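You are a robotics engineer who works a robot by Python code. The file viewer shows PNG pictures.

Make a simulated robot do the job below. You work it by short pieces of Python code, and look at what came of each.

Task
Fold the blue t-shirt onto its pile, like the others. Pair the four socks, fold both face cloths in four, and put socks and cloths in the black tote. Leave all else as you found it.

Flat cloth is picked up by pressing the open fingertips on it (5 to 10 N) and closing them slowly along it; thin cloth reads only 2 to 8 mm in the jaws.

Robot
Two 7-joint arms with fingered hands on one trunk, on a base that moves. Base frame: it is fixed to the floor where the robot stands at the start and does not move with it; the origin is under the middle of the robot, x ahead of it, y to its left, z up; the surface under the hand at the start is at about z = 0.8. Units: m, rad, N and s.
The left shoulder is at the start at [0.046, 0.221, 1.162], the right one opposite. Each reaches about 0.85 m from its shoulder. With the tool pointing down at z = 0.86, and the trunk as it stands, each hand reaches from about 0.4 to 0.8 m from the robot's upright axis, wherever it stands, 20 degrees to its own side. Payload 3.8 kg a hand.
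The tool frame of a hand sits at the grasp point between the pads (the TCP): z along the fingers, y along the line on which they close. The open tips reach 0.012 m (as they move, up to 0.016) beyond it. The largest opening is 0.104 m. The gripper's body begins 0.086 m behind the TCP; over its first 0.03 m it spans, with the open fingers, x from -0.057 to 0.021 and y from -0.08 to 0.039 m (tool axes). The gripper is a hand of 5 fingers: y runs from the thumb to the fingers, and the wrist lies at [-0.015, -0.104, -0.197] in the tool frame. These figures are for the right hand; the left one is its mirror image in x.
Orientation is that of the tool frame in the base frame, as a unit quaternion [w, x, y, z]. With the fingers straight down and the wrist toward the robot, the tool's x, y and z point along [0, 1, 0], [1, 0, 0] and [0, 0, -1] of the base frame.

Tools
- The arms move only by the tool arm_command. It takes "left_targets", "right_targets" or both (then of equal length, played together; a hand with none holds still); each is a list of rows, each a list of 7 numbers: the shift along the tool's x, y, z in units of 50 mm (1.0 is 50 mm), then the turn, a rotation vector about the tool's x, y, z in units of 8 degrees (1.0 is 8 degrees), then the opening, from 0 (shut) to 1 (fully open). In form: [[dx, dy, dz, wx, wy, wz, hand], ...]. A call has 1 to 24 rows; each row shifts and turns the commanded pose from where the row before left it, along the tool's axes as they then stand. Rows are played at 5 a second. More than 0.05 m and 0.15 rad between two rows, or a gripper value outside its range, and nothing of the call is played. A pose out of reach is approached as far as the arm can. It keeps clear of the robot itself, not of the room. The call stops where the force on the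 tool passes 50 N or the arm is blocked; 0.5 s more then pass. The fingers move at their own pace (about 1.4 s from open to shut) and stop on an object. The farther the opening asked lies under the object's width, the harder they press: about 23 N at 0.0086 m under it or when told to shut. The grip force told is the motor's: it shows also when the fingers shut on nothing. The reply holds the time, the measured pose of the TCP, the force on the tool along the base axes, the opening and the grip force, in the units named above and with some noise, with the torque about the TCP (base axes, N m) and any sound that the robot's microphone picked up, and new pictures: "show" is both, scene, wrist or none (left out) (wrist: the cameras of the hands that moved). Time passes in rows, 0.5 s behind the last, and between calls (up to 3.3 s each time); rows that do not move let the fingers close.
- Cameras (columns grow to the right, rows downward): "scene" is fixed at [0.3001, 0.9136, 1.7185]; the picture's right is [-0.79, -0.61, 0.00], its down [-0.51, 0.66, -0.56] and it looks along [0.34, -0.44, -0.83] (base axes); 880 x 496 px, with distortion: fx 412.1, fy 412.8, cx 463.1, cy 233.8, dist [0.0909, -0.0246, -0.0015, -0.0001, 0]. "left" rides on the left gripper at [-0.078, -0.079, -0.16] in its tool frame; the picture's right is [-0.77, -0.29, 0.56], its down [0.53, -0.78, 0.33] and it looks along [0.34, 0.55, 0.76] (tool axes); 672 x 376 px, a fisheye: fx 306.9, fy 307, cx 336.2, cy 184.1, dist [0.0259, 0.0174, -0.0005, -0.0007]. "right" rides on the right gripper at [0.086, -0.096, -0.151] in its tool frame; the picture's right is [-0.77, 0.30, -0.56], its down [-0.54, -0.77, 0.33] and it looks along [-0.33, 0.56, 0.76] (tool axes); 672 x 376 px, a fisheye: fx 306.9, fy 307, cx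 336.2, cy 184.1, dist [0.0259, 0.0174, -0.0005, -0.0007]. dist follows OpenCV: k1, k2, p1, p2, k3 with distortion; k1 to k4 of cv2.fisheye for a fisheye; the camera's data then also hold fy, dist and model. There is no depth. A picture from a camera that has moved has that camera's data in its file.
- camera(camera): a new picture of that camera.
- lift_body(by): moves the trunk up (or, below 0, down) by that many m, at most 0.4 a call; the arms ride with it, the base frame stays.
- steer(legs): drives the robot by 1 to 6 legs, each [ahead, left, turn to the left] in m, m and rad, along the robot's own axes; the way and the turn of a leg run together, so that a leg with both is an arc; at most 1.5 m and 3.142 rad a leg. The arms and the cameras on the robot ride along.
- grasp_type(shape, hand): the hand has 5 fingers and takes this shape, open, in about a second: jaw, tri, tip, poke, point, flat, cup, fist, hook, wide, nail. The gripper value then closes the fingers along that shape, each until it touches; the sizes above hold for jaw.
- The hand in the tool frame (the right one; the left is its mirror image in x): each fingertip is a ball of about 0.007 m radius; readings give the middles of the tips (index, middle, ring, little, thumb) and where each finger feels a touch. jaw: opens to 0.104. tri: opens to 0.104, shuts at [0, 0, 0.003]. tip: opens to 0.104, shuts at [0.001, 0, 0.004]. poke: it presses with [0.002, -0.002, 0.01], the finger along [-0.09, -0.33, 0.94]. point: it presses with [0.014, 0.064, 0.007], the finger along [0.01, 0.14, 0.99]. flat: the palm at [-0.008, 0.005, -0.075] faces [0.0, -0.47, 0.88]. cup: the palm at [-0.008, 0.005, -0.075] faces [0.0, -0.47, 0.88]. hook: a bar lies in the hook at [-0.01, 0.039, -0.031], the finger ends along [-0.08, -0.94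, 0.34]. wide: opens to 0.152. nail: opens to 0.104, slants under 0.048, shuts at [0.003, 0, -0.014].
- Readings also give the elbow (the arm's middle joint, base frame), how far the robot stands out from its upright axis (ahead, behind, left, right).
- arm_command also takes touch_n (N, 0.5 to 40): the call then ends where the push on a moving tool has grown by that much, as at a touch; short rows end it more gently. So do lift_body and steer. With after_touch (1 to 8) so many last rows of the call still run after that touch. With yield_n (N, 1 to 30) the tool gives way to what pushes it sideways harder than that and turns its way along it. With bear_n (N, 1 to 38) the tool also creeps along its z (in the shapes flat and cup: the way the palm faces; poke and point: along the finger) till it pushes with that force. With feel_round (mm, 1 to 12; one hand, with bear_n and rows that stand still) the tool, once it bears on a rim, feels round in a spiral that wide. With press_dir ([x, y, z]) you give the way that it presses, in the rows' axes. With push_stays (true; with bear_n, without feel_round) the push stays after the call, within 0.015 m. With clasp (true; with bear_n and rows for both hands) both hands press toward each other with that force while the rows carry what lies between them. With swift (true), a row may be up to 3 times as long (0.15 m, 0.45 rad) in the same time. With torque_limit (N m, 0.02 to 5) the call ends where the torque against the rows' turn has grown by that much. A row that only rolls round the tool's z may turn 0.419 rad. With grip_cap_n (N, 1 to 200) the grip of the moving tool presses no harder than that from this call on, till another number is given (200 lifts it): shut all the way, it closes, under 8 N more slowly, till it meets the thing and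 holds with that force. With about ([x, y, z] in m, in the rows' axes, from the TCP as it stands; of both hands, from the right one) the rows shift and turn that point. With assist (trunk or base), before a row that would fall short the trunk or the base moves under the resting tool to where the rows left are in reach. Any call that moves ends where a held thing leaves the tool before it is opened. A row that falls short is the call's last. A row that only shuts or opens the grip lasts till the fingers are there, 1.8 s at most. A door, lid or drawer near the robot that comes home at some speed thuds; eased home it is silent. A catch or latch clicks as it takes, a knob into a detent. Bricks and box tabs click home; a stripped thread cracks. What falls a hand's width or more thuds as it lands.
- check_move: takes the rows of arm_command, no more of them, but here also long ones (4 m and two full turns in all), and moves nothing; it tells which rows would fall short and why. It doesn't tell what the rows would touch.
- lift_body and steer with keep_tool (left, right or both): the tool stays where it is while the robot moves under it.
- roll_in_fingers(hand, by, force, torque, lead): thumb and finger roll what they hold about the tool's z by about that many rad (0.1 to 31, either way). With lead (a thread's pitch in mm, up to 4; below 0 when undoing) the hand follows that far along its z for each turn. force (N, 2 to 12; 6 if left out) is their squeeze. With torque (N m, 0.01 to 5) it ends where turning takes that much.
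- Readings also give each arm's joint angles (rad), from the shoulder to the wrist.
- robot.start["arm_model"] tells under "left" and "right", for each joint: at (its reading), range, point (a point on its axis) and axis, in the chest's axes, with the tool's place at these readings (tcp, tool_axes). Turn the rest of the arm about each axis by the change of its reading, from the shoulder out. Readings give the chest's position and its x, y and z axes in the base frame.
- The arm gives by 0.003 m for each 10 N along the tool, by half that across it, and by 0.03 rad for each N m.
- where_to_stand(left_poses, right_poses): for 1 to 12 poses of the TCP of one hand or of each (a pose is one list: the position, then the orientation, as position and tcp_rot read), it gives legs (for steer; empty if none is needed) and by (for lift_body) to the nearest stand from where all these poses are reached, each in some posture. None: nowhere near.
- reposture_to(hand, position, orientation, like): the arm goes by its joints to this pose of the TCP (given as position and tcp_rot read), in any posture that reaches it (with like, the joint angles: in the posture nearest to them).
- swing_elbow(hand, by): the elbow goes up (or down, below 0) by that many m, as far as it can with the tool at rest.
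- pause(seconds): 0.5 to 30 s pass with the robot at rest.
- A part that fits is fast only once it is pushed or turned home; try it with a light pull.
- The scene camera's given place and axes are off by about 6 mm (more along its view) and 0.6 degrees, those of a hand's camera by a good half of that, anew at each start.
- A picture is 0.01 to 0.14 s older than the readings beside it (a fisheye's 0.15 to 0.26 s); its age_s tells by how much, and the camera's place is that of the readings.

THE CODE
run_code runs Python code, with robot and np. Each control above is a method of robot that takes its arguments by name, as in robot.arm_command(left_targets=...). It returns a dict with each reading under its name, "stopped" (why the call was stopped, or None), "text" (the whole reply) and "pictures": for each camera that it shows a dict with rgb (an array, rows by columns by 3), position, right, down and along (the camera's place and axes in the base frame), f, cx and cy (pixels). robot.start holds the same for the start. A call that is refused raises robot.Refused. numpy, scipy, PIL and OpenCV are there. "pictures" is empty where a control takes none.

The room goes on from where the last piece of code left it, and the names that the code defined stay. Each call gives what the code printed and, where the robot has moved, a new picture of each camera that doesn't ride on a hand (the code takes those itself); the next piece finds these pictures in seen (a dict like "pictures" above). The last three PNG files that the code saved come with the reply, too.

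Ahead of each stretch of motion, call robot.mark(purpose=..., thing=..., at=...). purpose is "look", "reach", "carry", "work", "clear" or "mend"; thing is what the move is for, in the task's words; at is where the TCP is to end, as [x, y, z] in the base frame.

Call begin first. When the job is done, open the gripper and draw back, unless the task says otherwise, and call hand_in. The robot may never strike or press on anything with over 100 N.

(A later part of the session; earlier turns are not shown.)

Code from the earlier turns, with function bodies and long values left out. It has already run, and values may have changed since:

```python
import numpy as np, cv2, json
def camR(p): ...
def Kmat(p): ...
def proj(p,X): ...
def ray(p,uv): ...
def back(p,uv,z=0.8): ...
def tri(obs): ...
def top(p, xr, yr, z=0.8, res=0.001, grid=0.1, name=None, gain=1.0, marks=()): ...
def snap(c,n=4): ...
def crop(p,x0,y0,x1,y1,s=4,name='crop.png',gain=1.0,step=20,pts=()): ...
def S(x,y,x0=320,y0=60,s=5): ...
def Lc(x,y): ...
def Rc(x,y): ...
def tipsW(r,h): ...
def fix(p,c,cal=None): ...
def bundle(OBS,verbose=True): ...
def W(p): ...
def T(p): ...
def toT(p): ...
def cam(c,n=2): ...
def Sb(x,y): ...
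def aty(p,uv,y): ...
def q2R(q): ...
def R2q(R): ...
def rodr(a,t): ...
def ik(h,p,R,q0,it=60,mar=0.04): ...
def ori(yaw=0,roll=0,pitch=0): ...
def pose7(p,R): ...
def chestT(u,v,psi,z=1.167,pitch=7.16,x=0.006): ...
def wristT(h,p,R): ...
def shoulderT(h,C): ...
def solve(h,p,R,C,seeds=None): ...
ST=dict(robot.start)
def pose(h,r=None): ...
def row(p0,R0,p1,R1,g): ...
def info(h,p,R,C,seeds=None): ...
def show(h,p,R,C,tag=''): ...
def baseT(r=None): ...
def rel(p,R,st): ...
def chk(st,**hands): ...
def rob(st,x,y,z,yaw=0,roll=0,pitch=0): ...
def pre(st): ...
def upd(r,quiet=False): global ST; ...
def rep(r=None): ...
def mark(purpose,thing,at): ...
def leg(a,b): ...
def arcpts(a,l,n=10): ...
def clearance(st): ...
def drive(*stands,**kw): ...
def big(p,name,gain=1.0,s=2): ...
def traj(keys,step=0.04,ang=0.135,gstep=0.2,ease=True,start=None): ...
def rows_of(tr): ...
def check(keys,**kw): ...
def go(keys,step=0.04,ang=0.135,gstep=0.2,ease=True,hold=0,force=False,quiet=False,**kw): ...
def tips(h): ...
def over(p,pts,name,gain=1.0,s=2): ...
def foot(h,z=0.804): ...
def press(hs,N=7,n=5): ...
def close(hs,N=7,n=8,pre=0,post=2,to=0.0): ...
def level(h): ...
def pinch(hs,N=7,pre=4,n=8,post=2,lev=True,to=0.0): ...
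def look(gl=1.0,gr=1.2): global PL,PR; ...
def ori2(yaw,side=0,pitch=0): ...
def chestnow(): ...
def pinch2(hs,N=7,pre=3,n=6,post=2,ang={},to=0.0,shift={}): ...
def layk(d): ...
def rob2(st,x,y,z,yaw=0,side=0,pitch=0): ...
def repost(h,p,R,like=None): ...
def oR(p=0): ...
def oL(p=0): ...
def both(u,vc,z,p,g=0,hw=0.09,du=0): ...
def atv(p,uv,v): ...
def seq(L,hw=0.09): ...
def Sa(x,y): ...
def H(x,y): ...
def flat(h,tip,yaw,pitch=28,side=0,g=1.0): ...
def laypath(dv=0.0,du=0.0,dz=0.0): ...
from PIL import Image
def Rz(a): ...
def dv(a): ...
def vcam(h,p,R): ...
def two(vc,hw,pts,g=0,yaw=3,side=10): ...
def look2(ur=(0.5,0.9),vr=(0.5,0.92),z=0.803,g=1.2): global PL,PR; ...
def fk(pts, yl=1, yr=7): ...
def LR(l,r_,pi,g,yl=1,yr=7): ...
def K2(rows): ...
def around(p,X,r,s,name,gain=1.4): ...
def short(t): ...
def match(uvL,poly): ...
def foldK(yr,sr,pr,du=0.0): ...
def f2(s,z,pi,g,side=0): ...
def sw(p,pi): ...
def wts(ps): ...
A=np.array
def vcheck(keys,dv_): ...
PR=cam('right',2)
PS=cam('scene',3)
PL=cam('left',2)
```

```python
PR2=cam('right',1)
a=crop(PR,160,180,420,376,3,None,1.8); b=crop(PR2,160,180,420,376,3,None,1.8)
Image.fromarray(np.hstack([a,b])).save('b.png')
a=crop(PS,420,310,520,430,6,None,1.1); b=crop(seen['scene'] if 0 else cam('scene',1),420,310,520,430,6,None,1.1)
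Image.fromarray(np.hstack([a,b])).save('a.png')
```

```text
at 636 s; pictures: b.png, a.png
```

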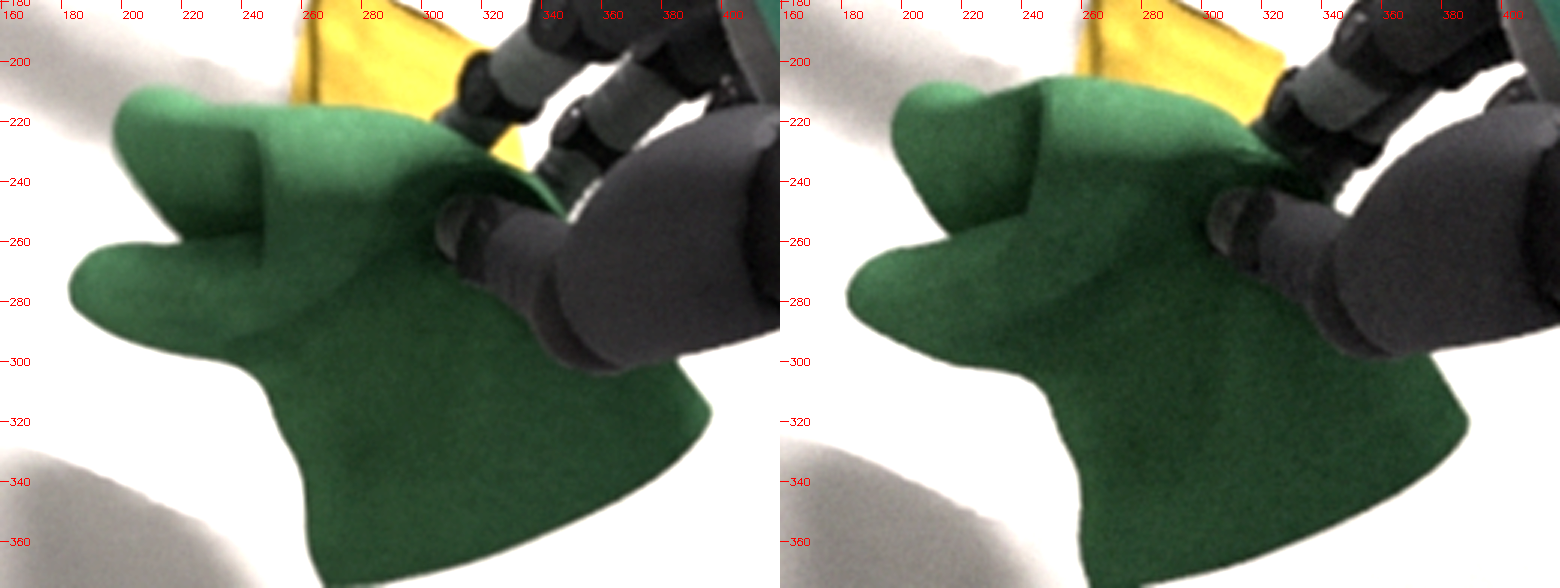

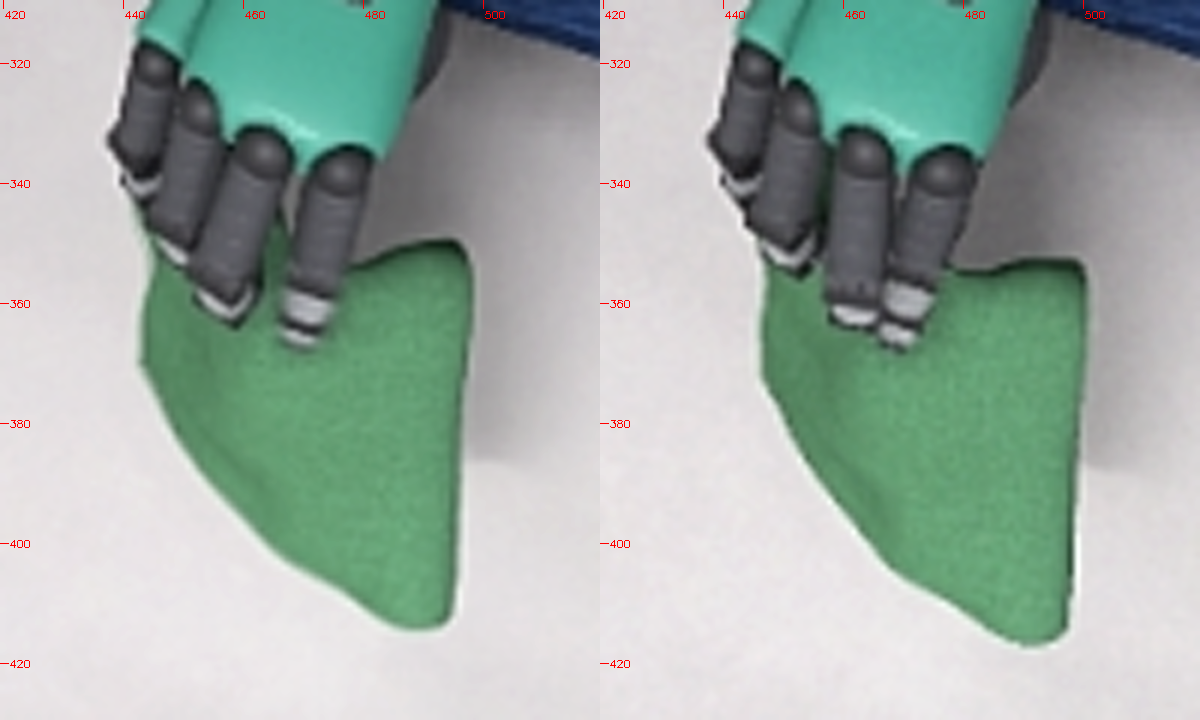

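```python
mark('carry','green face cloth',(0.522,-0.315,0.83))
r=go({'right':[(A([0.635,0.46,1.015]),ori2(88,0,25),0.0),(A([0.56,0.12,1.02]),ori2(89,0,22),0.0)]},step=0.04,quiet=True)
print(ST['right_width'],np.round(A(ST['right_fingertips']),4),r['stopped'])
if not r['stopped']:
    r=drive((0.21,0.32,0.0))
    if not r['stopped']:
        r=go({'right':[(A([0.535,-0.06,0.985]),ori2(90,0,22),0.0),(A([0.524,-0.115,0.945]),ori2(90,0,21),0.0)]},step=0.03)
print(np.round(A(ST['right_fingertips']),4))
PR=cam('right',1); big(PR,'b.png',1.3)
PS=cam('scene',1); crop(PS,470,40,660,220,5,'a.png',1.3)
```

```text
0.0 [[ 0.0057  0.0089  0.0062]
 [-0.0071  0.0046  0.0068]
 [-0.0268  0.0003 -0.0009]
 [-0.0425  0.0028 -0.0129]
 [ 0.0059 -0.0109  0.0038]] None
   stops so far : 1
L [0.6102 0.7381 1.001 ] yaw -40 z [-0.  0. -1.] w 0.0706 g 0.0 F [-0.8  0.3  0. ] elb [0.21 0.83 1.22]
R [ 0.562  -0.026   1.0198] yaw 89 z [ 0.01  0.38 -0.93] w 0.0000 g 22.5 F [-0.3 -0.8 -0.6] elb [ 0.25 -0.19  1.2 ]
base [ 0.21   0.321 -0.019] chest z 1.1671 t 641.2
   right joints allow a turn about the tool's z of : [2.094, -0.873]
   stops so far : 1
L [0.6104 0.7378 1.0011] yaw -40 z [-0.  0. -1.] w 0.0706 g 0.1 F [-0.3  0.5  0.4] elb [0.21 0.83 1.22]
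R [ 0.5243 -0.1154  0.9447] yaw 90 z [-0.    0.36 -0.93] w 0.0000 g 22.7 F [ 0.  -0.5 -0.2] elb [ 0.24 -0.19  1.2 ]
base [ 0.21   0.321 -0.019] chest z 1.167 t 642.9
[[ 0.0074  0.0073  0.0058]
 [-0.0071  0.0046  0.0068]
 [-0.0268  0.0003 -0.0009]
 [-0.0425  0.0028 -0.0129]
 [ 0.0065 -0.011   0.0029]]
at 644 s; pictures: scene, b.png, a.png
```

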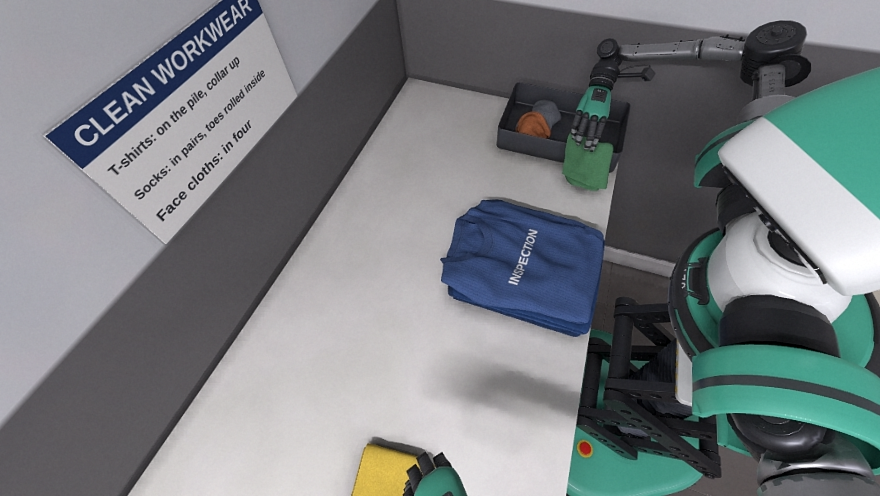

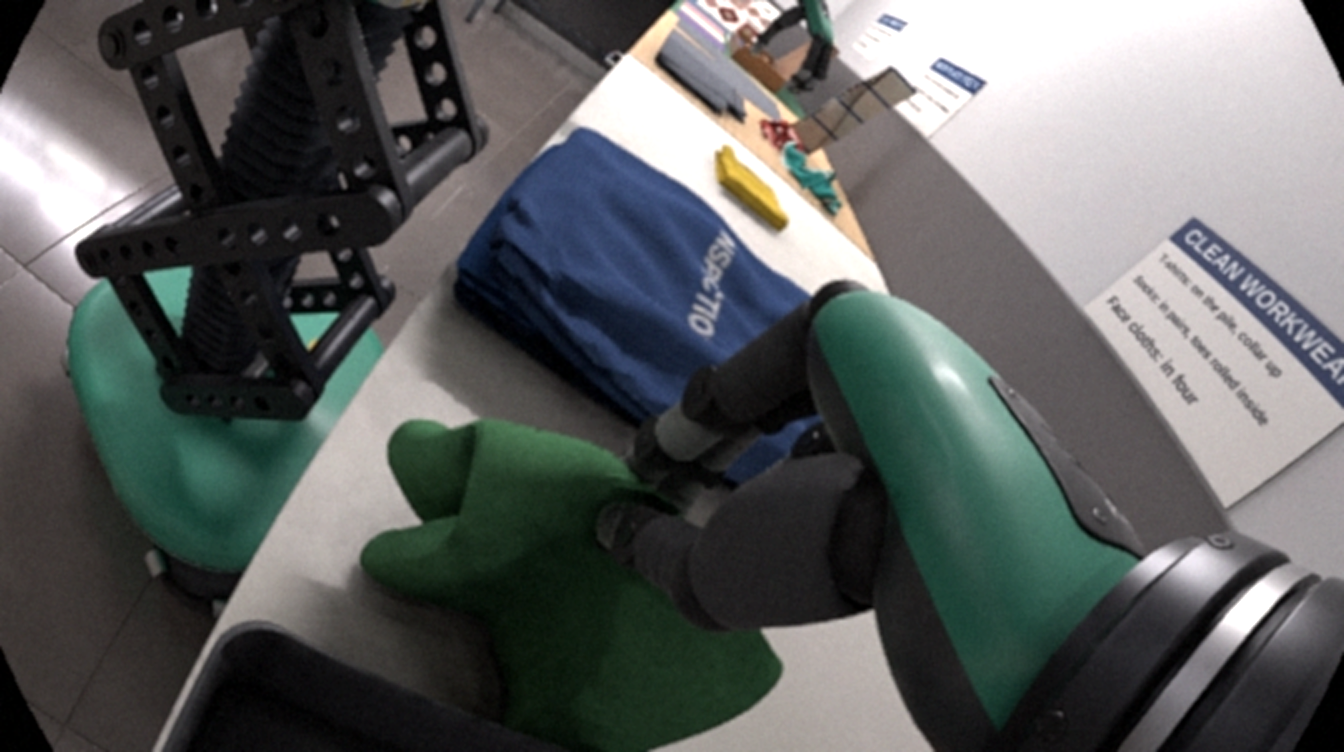

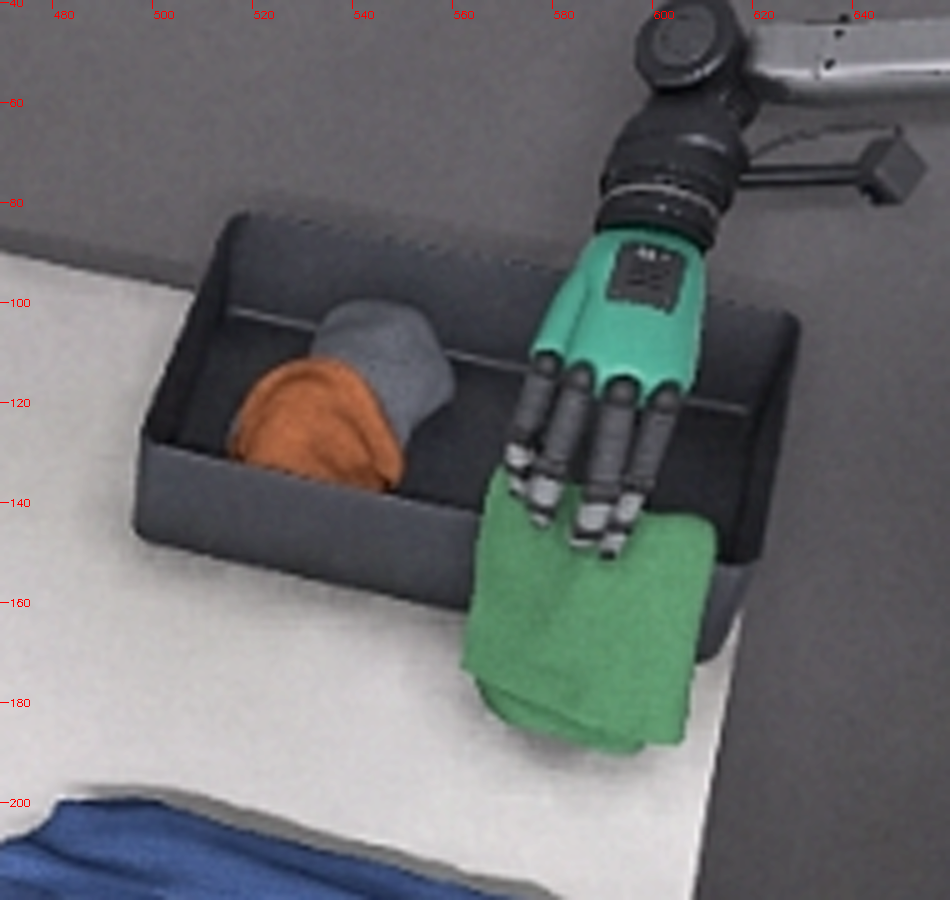

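```python
r=go({'right':[(A([0.526,-0.18,0.928]),ori2(90,0,17),0.0),(A([0.527,-0.235,0.897]),ori2(90,0,7),0.0),(A([0.528,-0.272,0.853]),ori2(90,0,-3),0.0)]},step=0.018)
PR=cam('right',1); big(PR,'b.png',1.6)
PS=cam('scene',1); crop(PS,470,20,660,200,5,'a.png',1.3)
```

```text
right joints allow a turn about the tool's z of : [2.269, -1.222]
   stops so far : 1
L [0.6103 0.7377 1.0011] yaw -40 z [-0.  0. -1.] w 0.0706 g 0.1 F [-0.9  0.3  0.7] elb [0.21 0.83 1.22]
R [ 0.5281 -0.2722  0.8535] yaw 90 z [ 0.01 -0.05 -1.  ] w 0.0000 g 23.1 F [ 0.2 -0.6  0.2] elb [ 0.28 -0.19  1.15]
base [ 0.21   0.321 -0.019] chest z 1.167 t 646.4
at 646 s; pictures: scene, b.png, a.png
```

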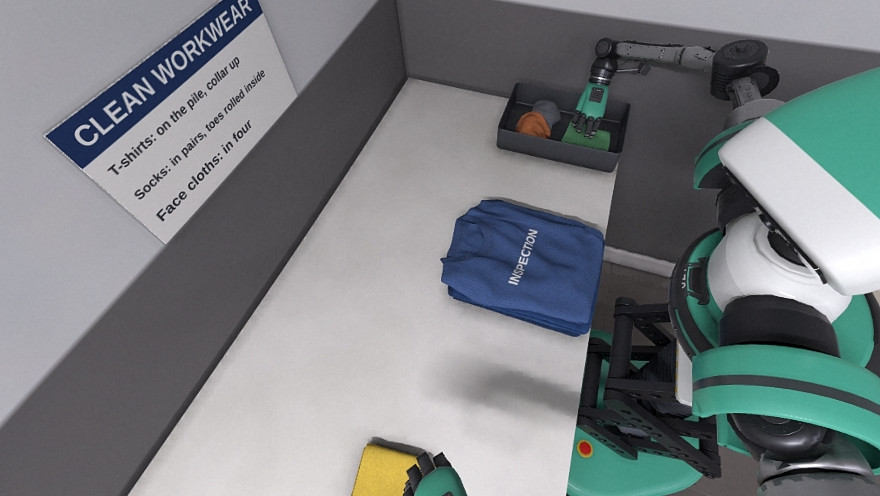

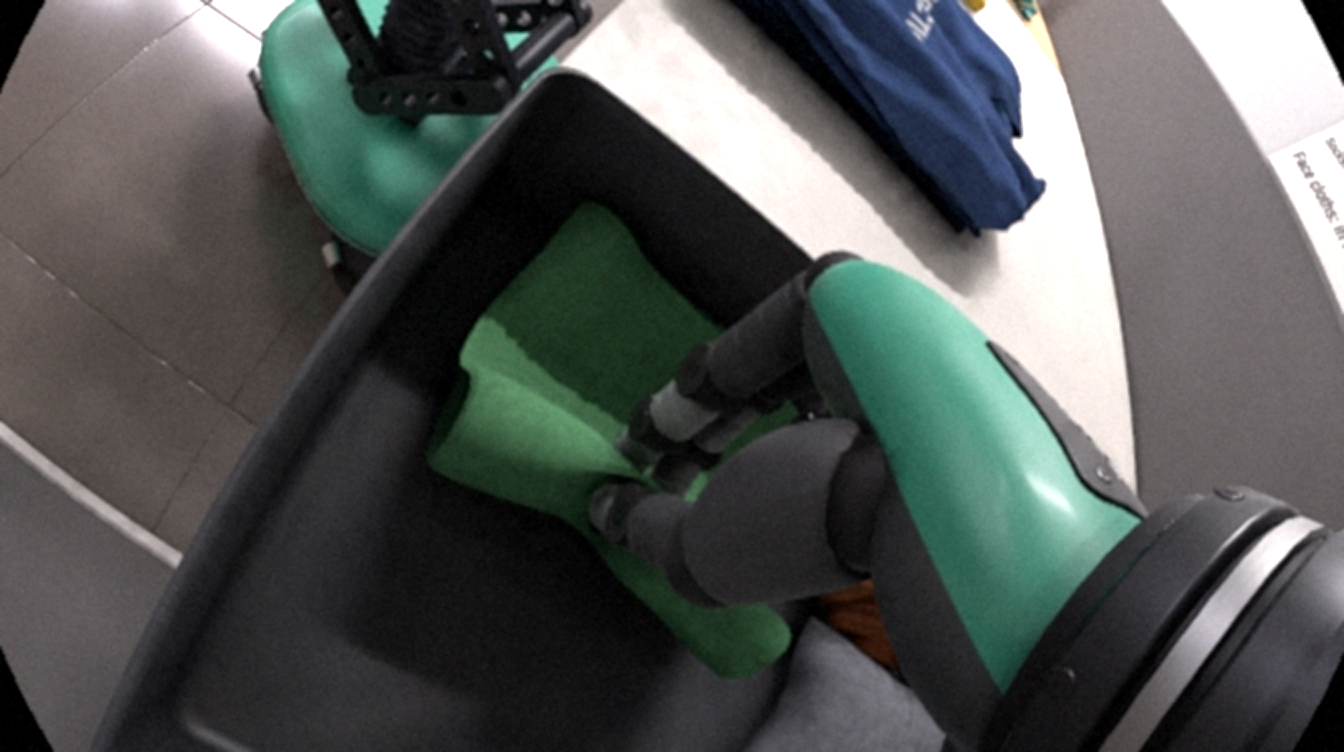

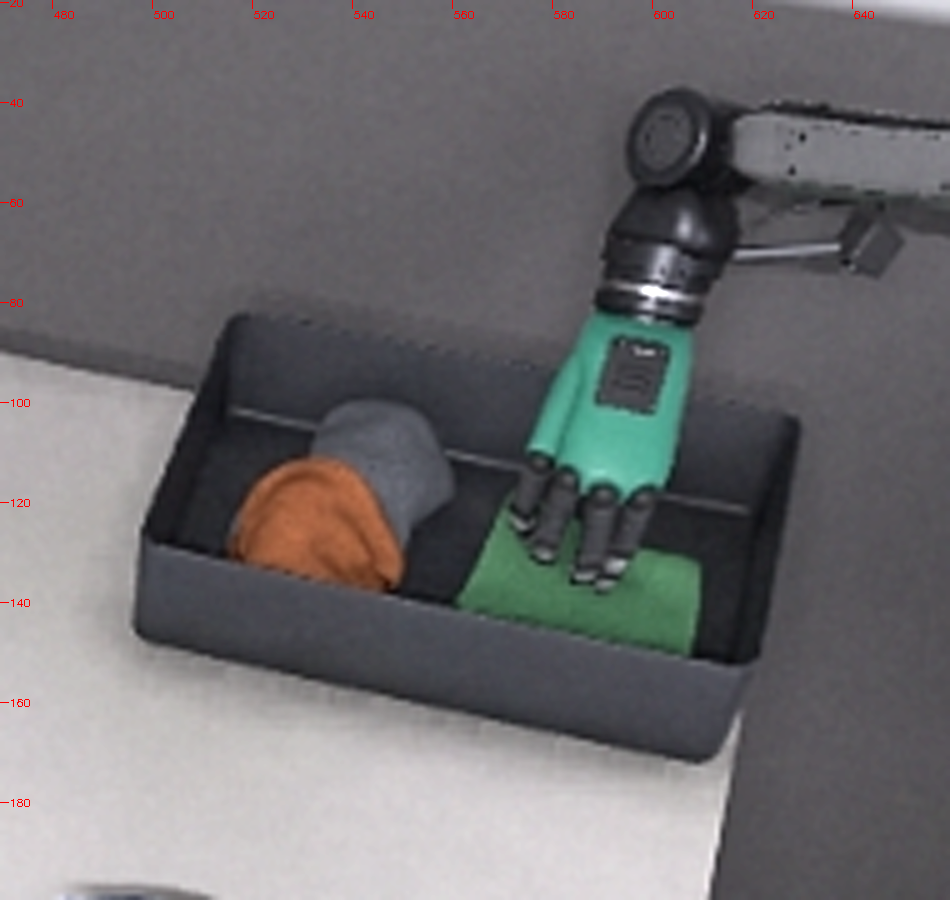

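```python
r=go({'right':[(A([0.53,-0.298,0.838]),ori2(90,0,-10),0.0),(A([0.531,-0.320,0.830]),ori2(90,0,-16),0.0)]},step=0.014)
PR=cam('right',1); big(PR,'b.png',1.8)
PS=cam('scene',1); crop(PS,470,20,660,200,5,'a.png',1.3)
top(PR,(0.40,0.68),(-0.43,-0.14),0.82,0.0004,0.02,'c.png',1.8)
```

```text
right joints allow a turn about the tool's z of : [2.094, -1.222]
   stops so far : 1
L [0.61   0.7387 1.0007] yaw -40 z [-0.  0. -1.] w 0.0706 g 0.0 F [-0.6  0.3  0.3] elb [0.21 0.83 1.22]
R [ 0.5312 -0.3188  0.833 ] yaw 90 z [-0.   -0.28 -0.96] w 0.0000 g 23.9 F [-0.7  1.   6.2] elb [ 0.28 -0.19  1.15]
base [ 0.21   0.321 -0.019] chest z 1.1672 t 647.7
at 648 s; pictures: scene, b.png, a.png, c.png
```

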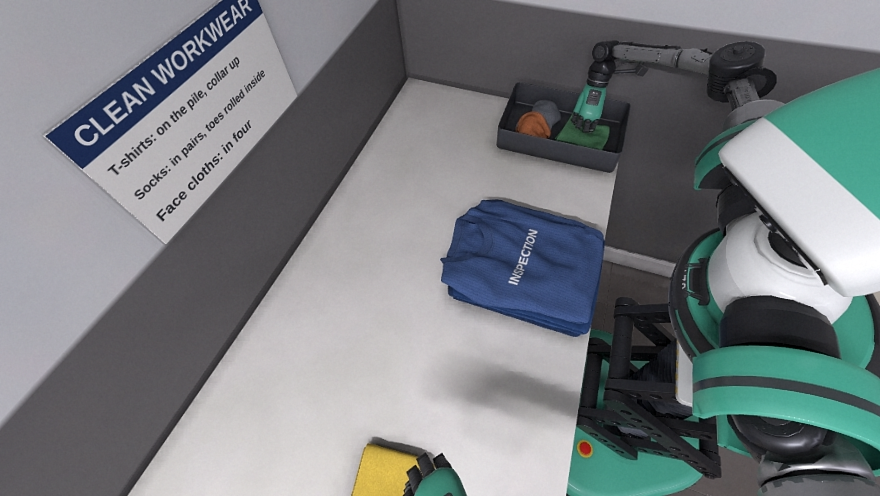

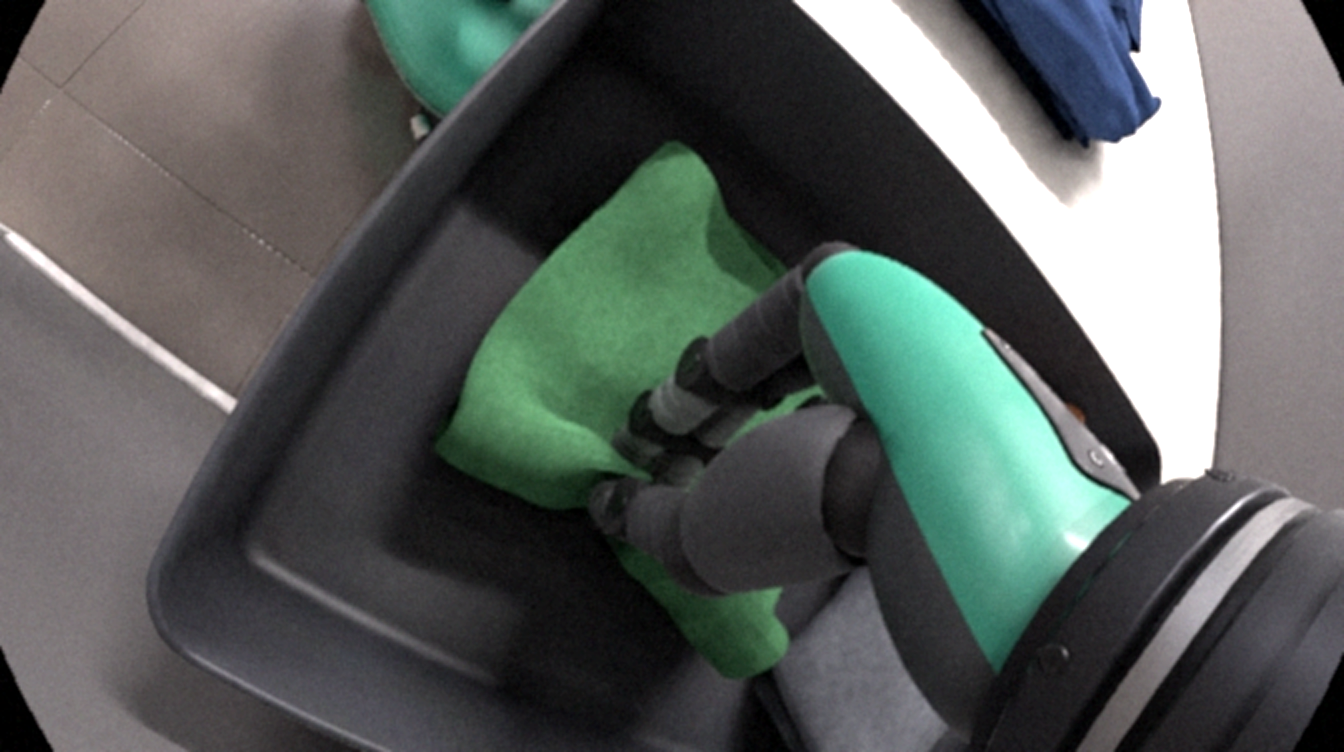

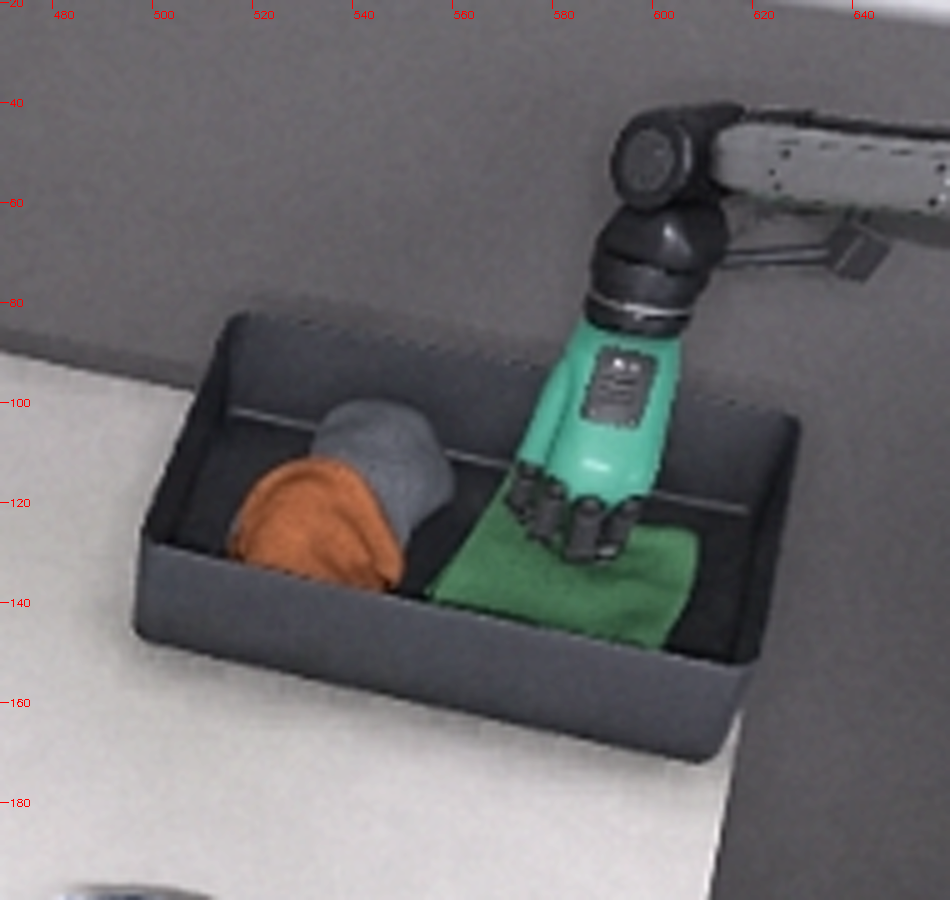

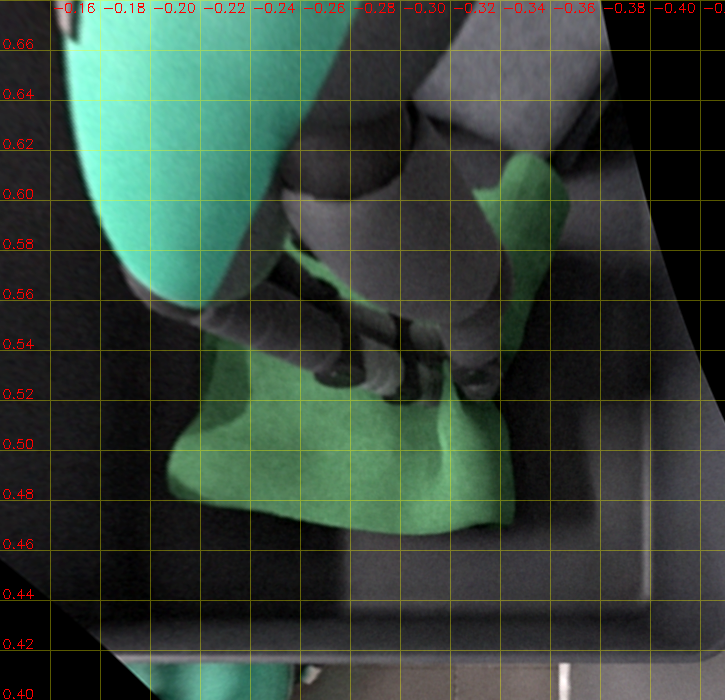

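```python
mark('clear','green face cloth',(0.55,-0.22,0.97))
r=go({'right':[(A([0.531,-0.322,0.838]),ori2(90,0,-16),0.14),(A([0.531,-0.324,0.848]),ori2(90,0,-16),0.30),(A([0.531,-0.322,0.87]),ori2(90,0,-15),0.40),(A([0.533,-0.30,0.92]),ori2(90,0,-9),0.45),(A([0.55,-0.245,0.965]),ori2(90,0,2),0.45)]},step=0.025,gstep=0.1)
PR=cam('right',2); big(PR,'b.png',1.8)
PS=cam('scene',3); crop(PS,470,40,660,200,5,'a.png',1.3)
top(PR,(0.40,0.68),(-0.43,-0.14),0.82,0.0004,0.02,'c.png',1.8)
```

```text
right joints allow a turn about the tool's z of : [2.094, -0.175]
   stops so far : 1
L [0.6104 0.7378 1.0011] yaw -40 z [-0.  0. -1.] w 0.0706 g 0.1 F [-0.8  0.4  0.5] elb [0.21 0.83 1.22]
R [ 0.5495 -0.2459  0.9623] yaw 90 z [-0.    0.04 -1.  ] w 0.0472 g 0.0 F [ 0.1 -0.5  0. ] elb [ 0.28 -0.19  1.17]
base [ 0.21   0.321 -0.019] chest z 1.1669 t 650.4
at 650 s; pictures: scene, b.png, a.png, c.png
```

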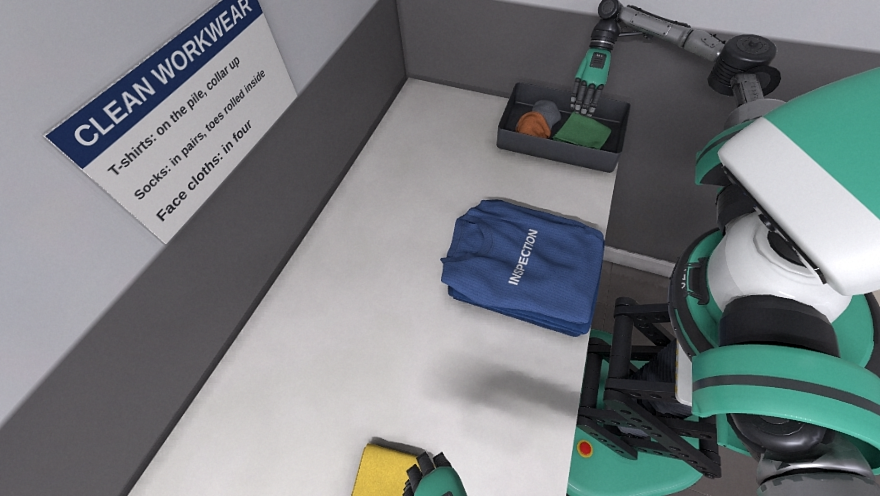

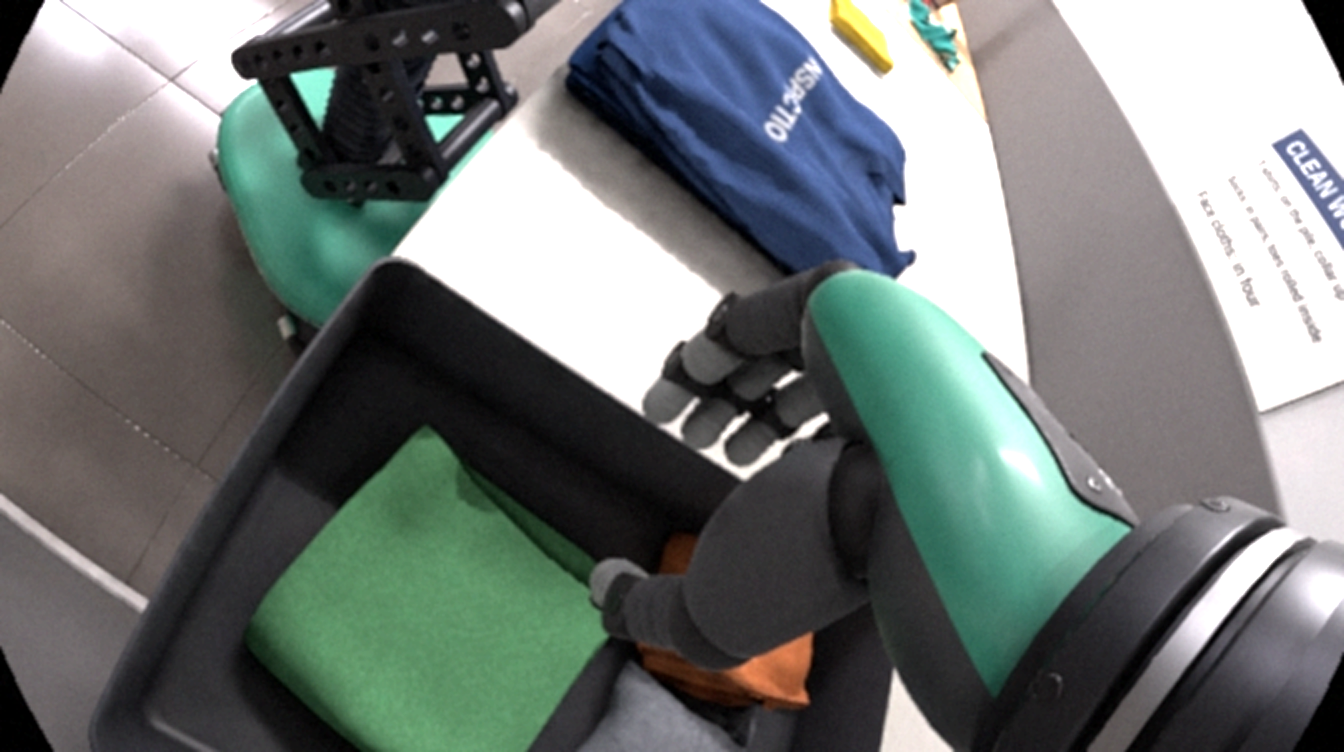

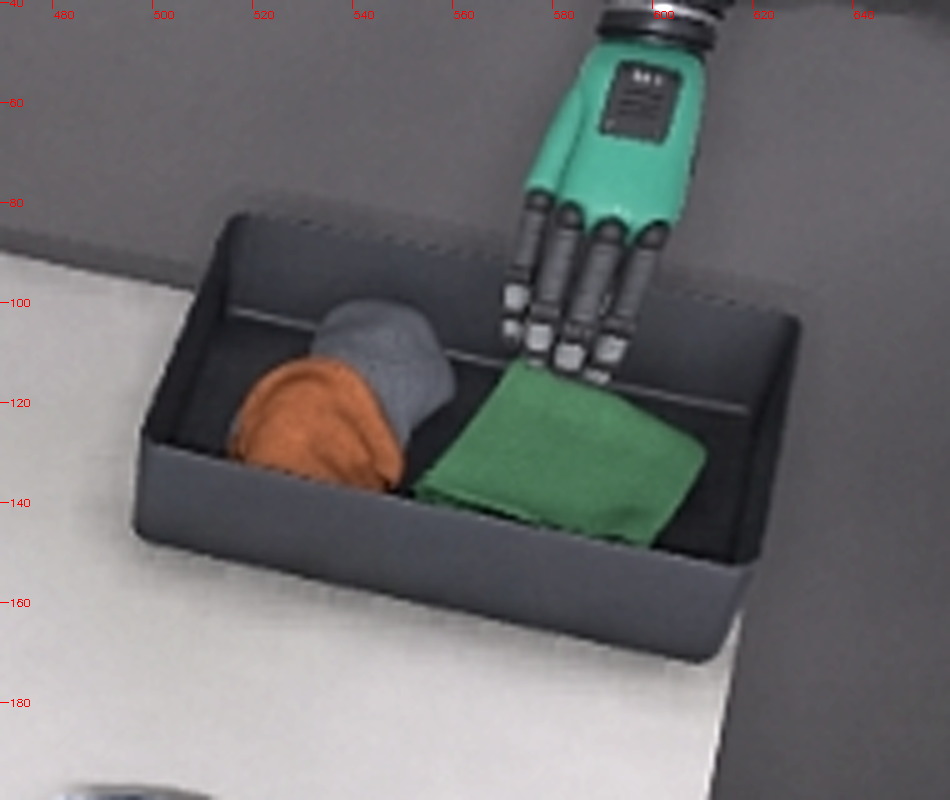

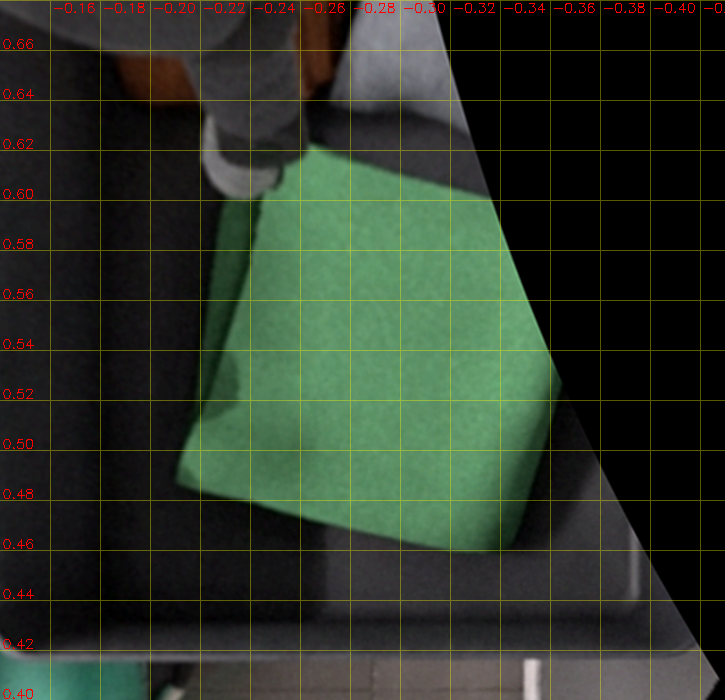

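```python
mark('reach','yellow face cloth',(0.727,0.705,0.885))
drive((0.21,0.485,0.0))
r=go({'right':[(A([0.61,0.15,0.975]),ori2(88,0,7),0.45),(A([0.70,0.55,0.95]),ori2(92,0,11),0.45),(A([0.726,0.704,0.888]),ori2(94,0,12),0.45)]},step=0.045)
print(tips('right'))
PR=cam('right',2); big(PR,'b.png',1.2)
PL=cam('left',2); 
top(PR,(0.6,0.88),(0.62,0.92),0.82,0.0005,0.02,'c.png',1.1)
top(PL,(0.6,0.88),(0.62,0.92),0.82,0.0005,0.02,'a.png',1.0)
```

```text
stops so far : 1
L [0.6108 0.8963 1.0012] yaw -40 z [-0.  0. -1.] w 0.0706 g 0.0 F [-0.3  0.9  0.9] elb [0.21 0.99 1.22]
R [ 0.55   -0.0876  0.962 ] yaw 90 z [-0.    0.04 -1.  ] w 0.0474 g 0.1 F [-0.3 -0.9  0.1] elb [ 0.28 -0.03  1.16]
base [ 0.212  0.479 -0.306] chest z 1.1669 t 652.5
   right joints allow a turn about the tool's z of : [2.094, -0.175]
   stops so far : 1
L [0.6108 0.8963 1.0011] yaw -40 z [-0.  0. -1.] w 0.0706 g 0.0 F [-0.3  0.5  0.6] elb [0.21 0.99 1.22]
R [0.7262 0.7046 0.8881] yaw 94 z [-0.02  0.2  -0.98] w 0.0474 g 0.1 F [-0.5 -1.   0.1] elb [0.53 0.32 1.07]
base [ 0.212  0.479 -0.306] chest z 1.1668 t 657.0
[[0.71813764 0.73433035 0.8902327 ]
 [0.73500915 0.7353511  0.89053286]
 [0.75041328 0.73747752 0.89435924]
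 [0.76711639 0.73729512 0.90575147]
 [0.727974   0.67432849 0.87881421]]
at 657 s; pictures: scene, b.png, c.png, a.png
```

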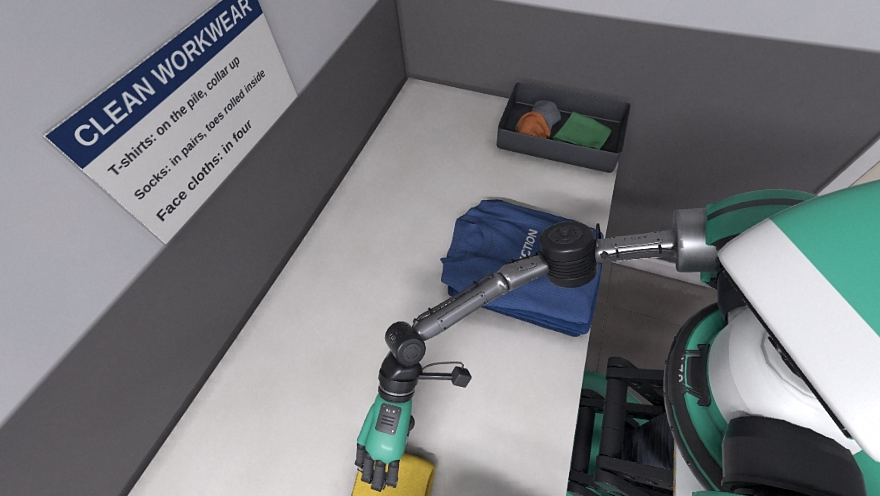

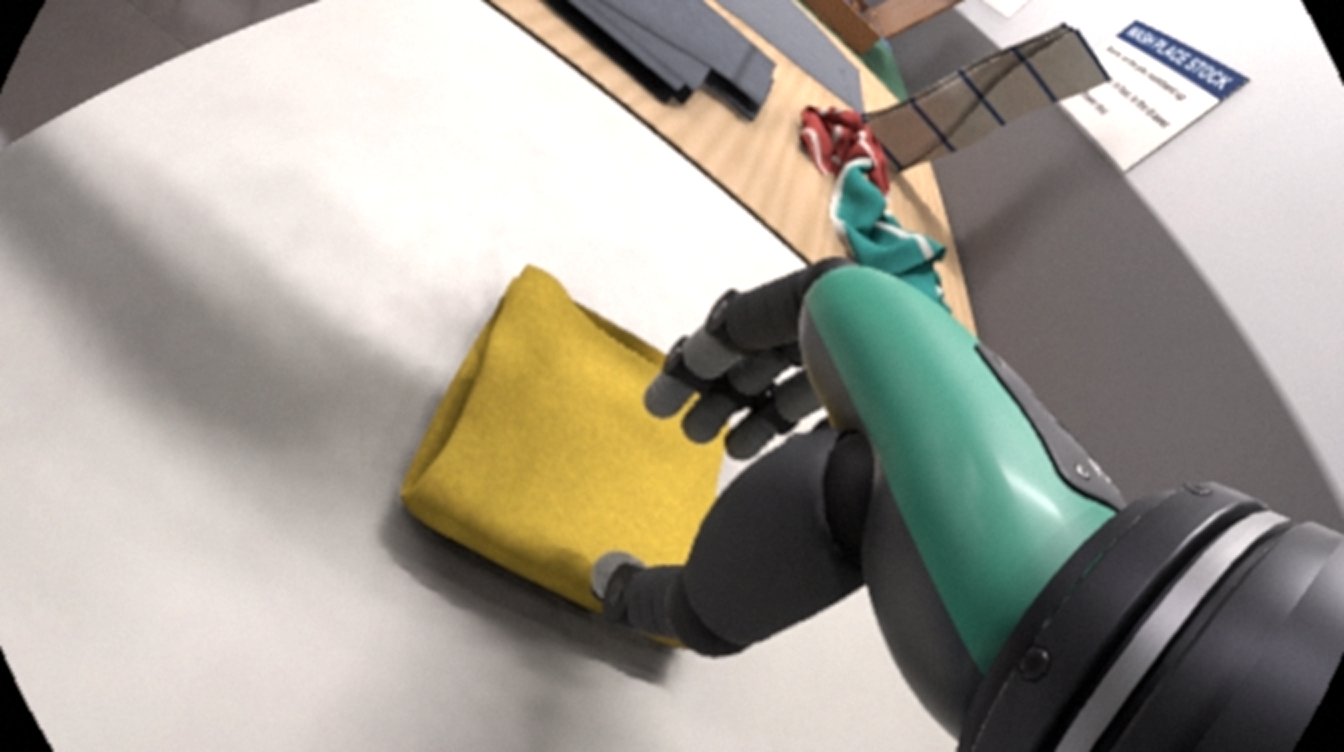

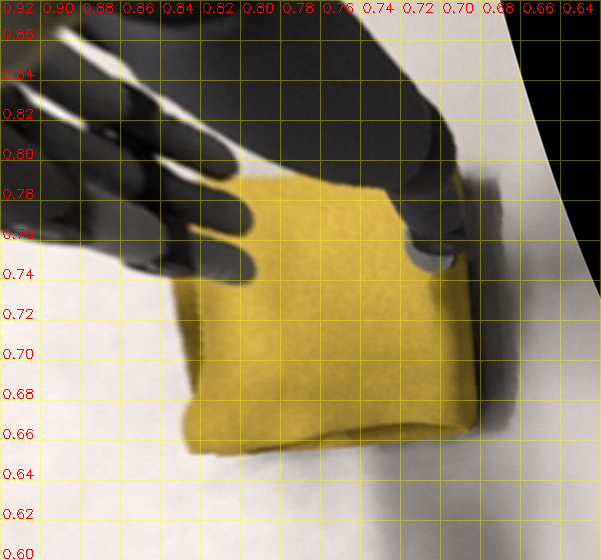

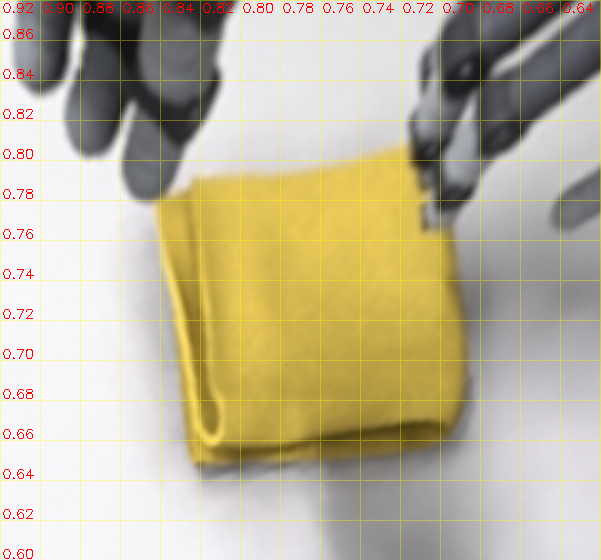

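```python
r=go({'right':[(A([0.727,0.704,0.85]),ori2(94,0,11.5),0.45),(A([0.727,0.704,0.824]),ori2(94,0,11),0.45)]},step=0.025,quiet=True)
r=pinch2(['right'],N=5,pre=3,n=7,post=3,shift={'right':[-0.0014,0.021,0]})
print(tips('right'))
PR=cam('right',2); big(PR,'b.png',1.3)
PL=cam('left',2); big(PL,'a.png',1.0)
```

```text
left_mean force : [-0.35, 0.18, 0.97]
   right_mean force : [0.25, 0.26, 7.19]
   right joints allow a turn about the tool's z of : [0.349, 0.0]
   stops so far : 1
L [0.6104 0.8965 1.0012] yaw -40 z [-0.  0. -1.] w 0.0706 g 0.0 F [-0.2  0.3  1. ] elb [0.21 0.99 1.22]
R [0.7257 0.7272 0.8229] yaw 94 z [-0.01  0.2  -0.98] w 0.0027 g 23.1 F [0.6 1.1 7.8] elb [0.51 0.37 1.07]
base [ 0.212  0.479 -0.306] chest z 1.167 t 661.3
[[0.71867051 0.73280173 0.81900978]
 [0.73626309 0.7348476  0.81982559]
 [0.7537511  0.72956306 0.82432707]
 [0.76823601 0.72906706 0.83525828]
 [0.72664748 0.71014436 0.81506112]]
at 662 s; pictures: scene, b.png, a.png
```

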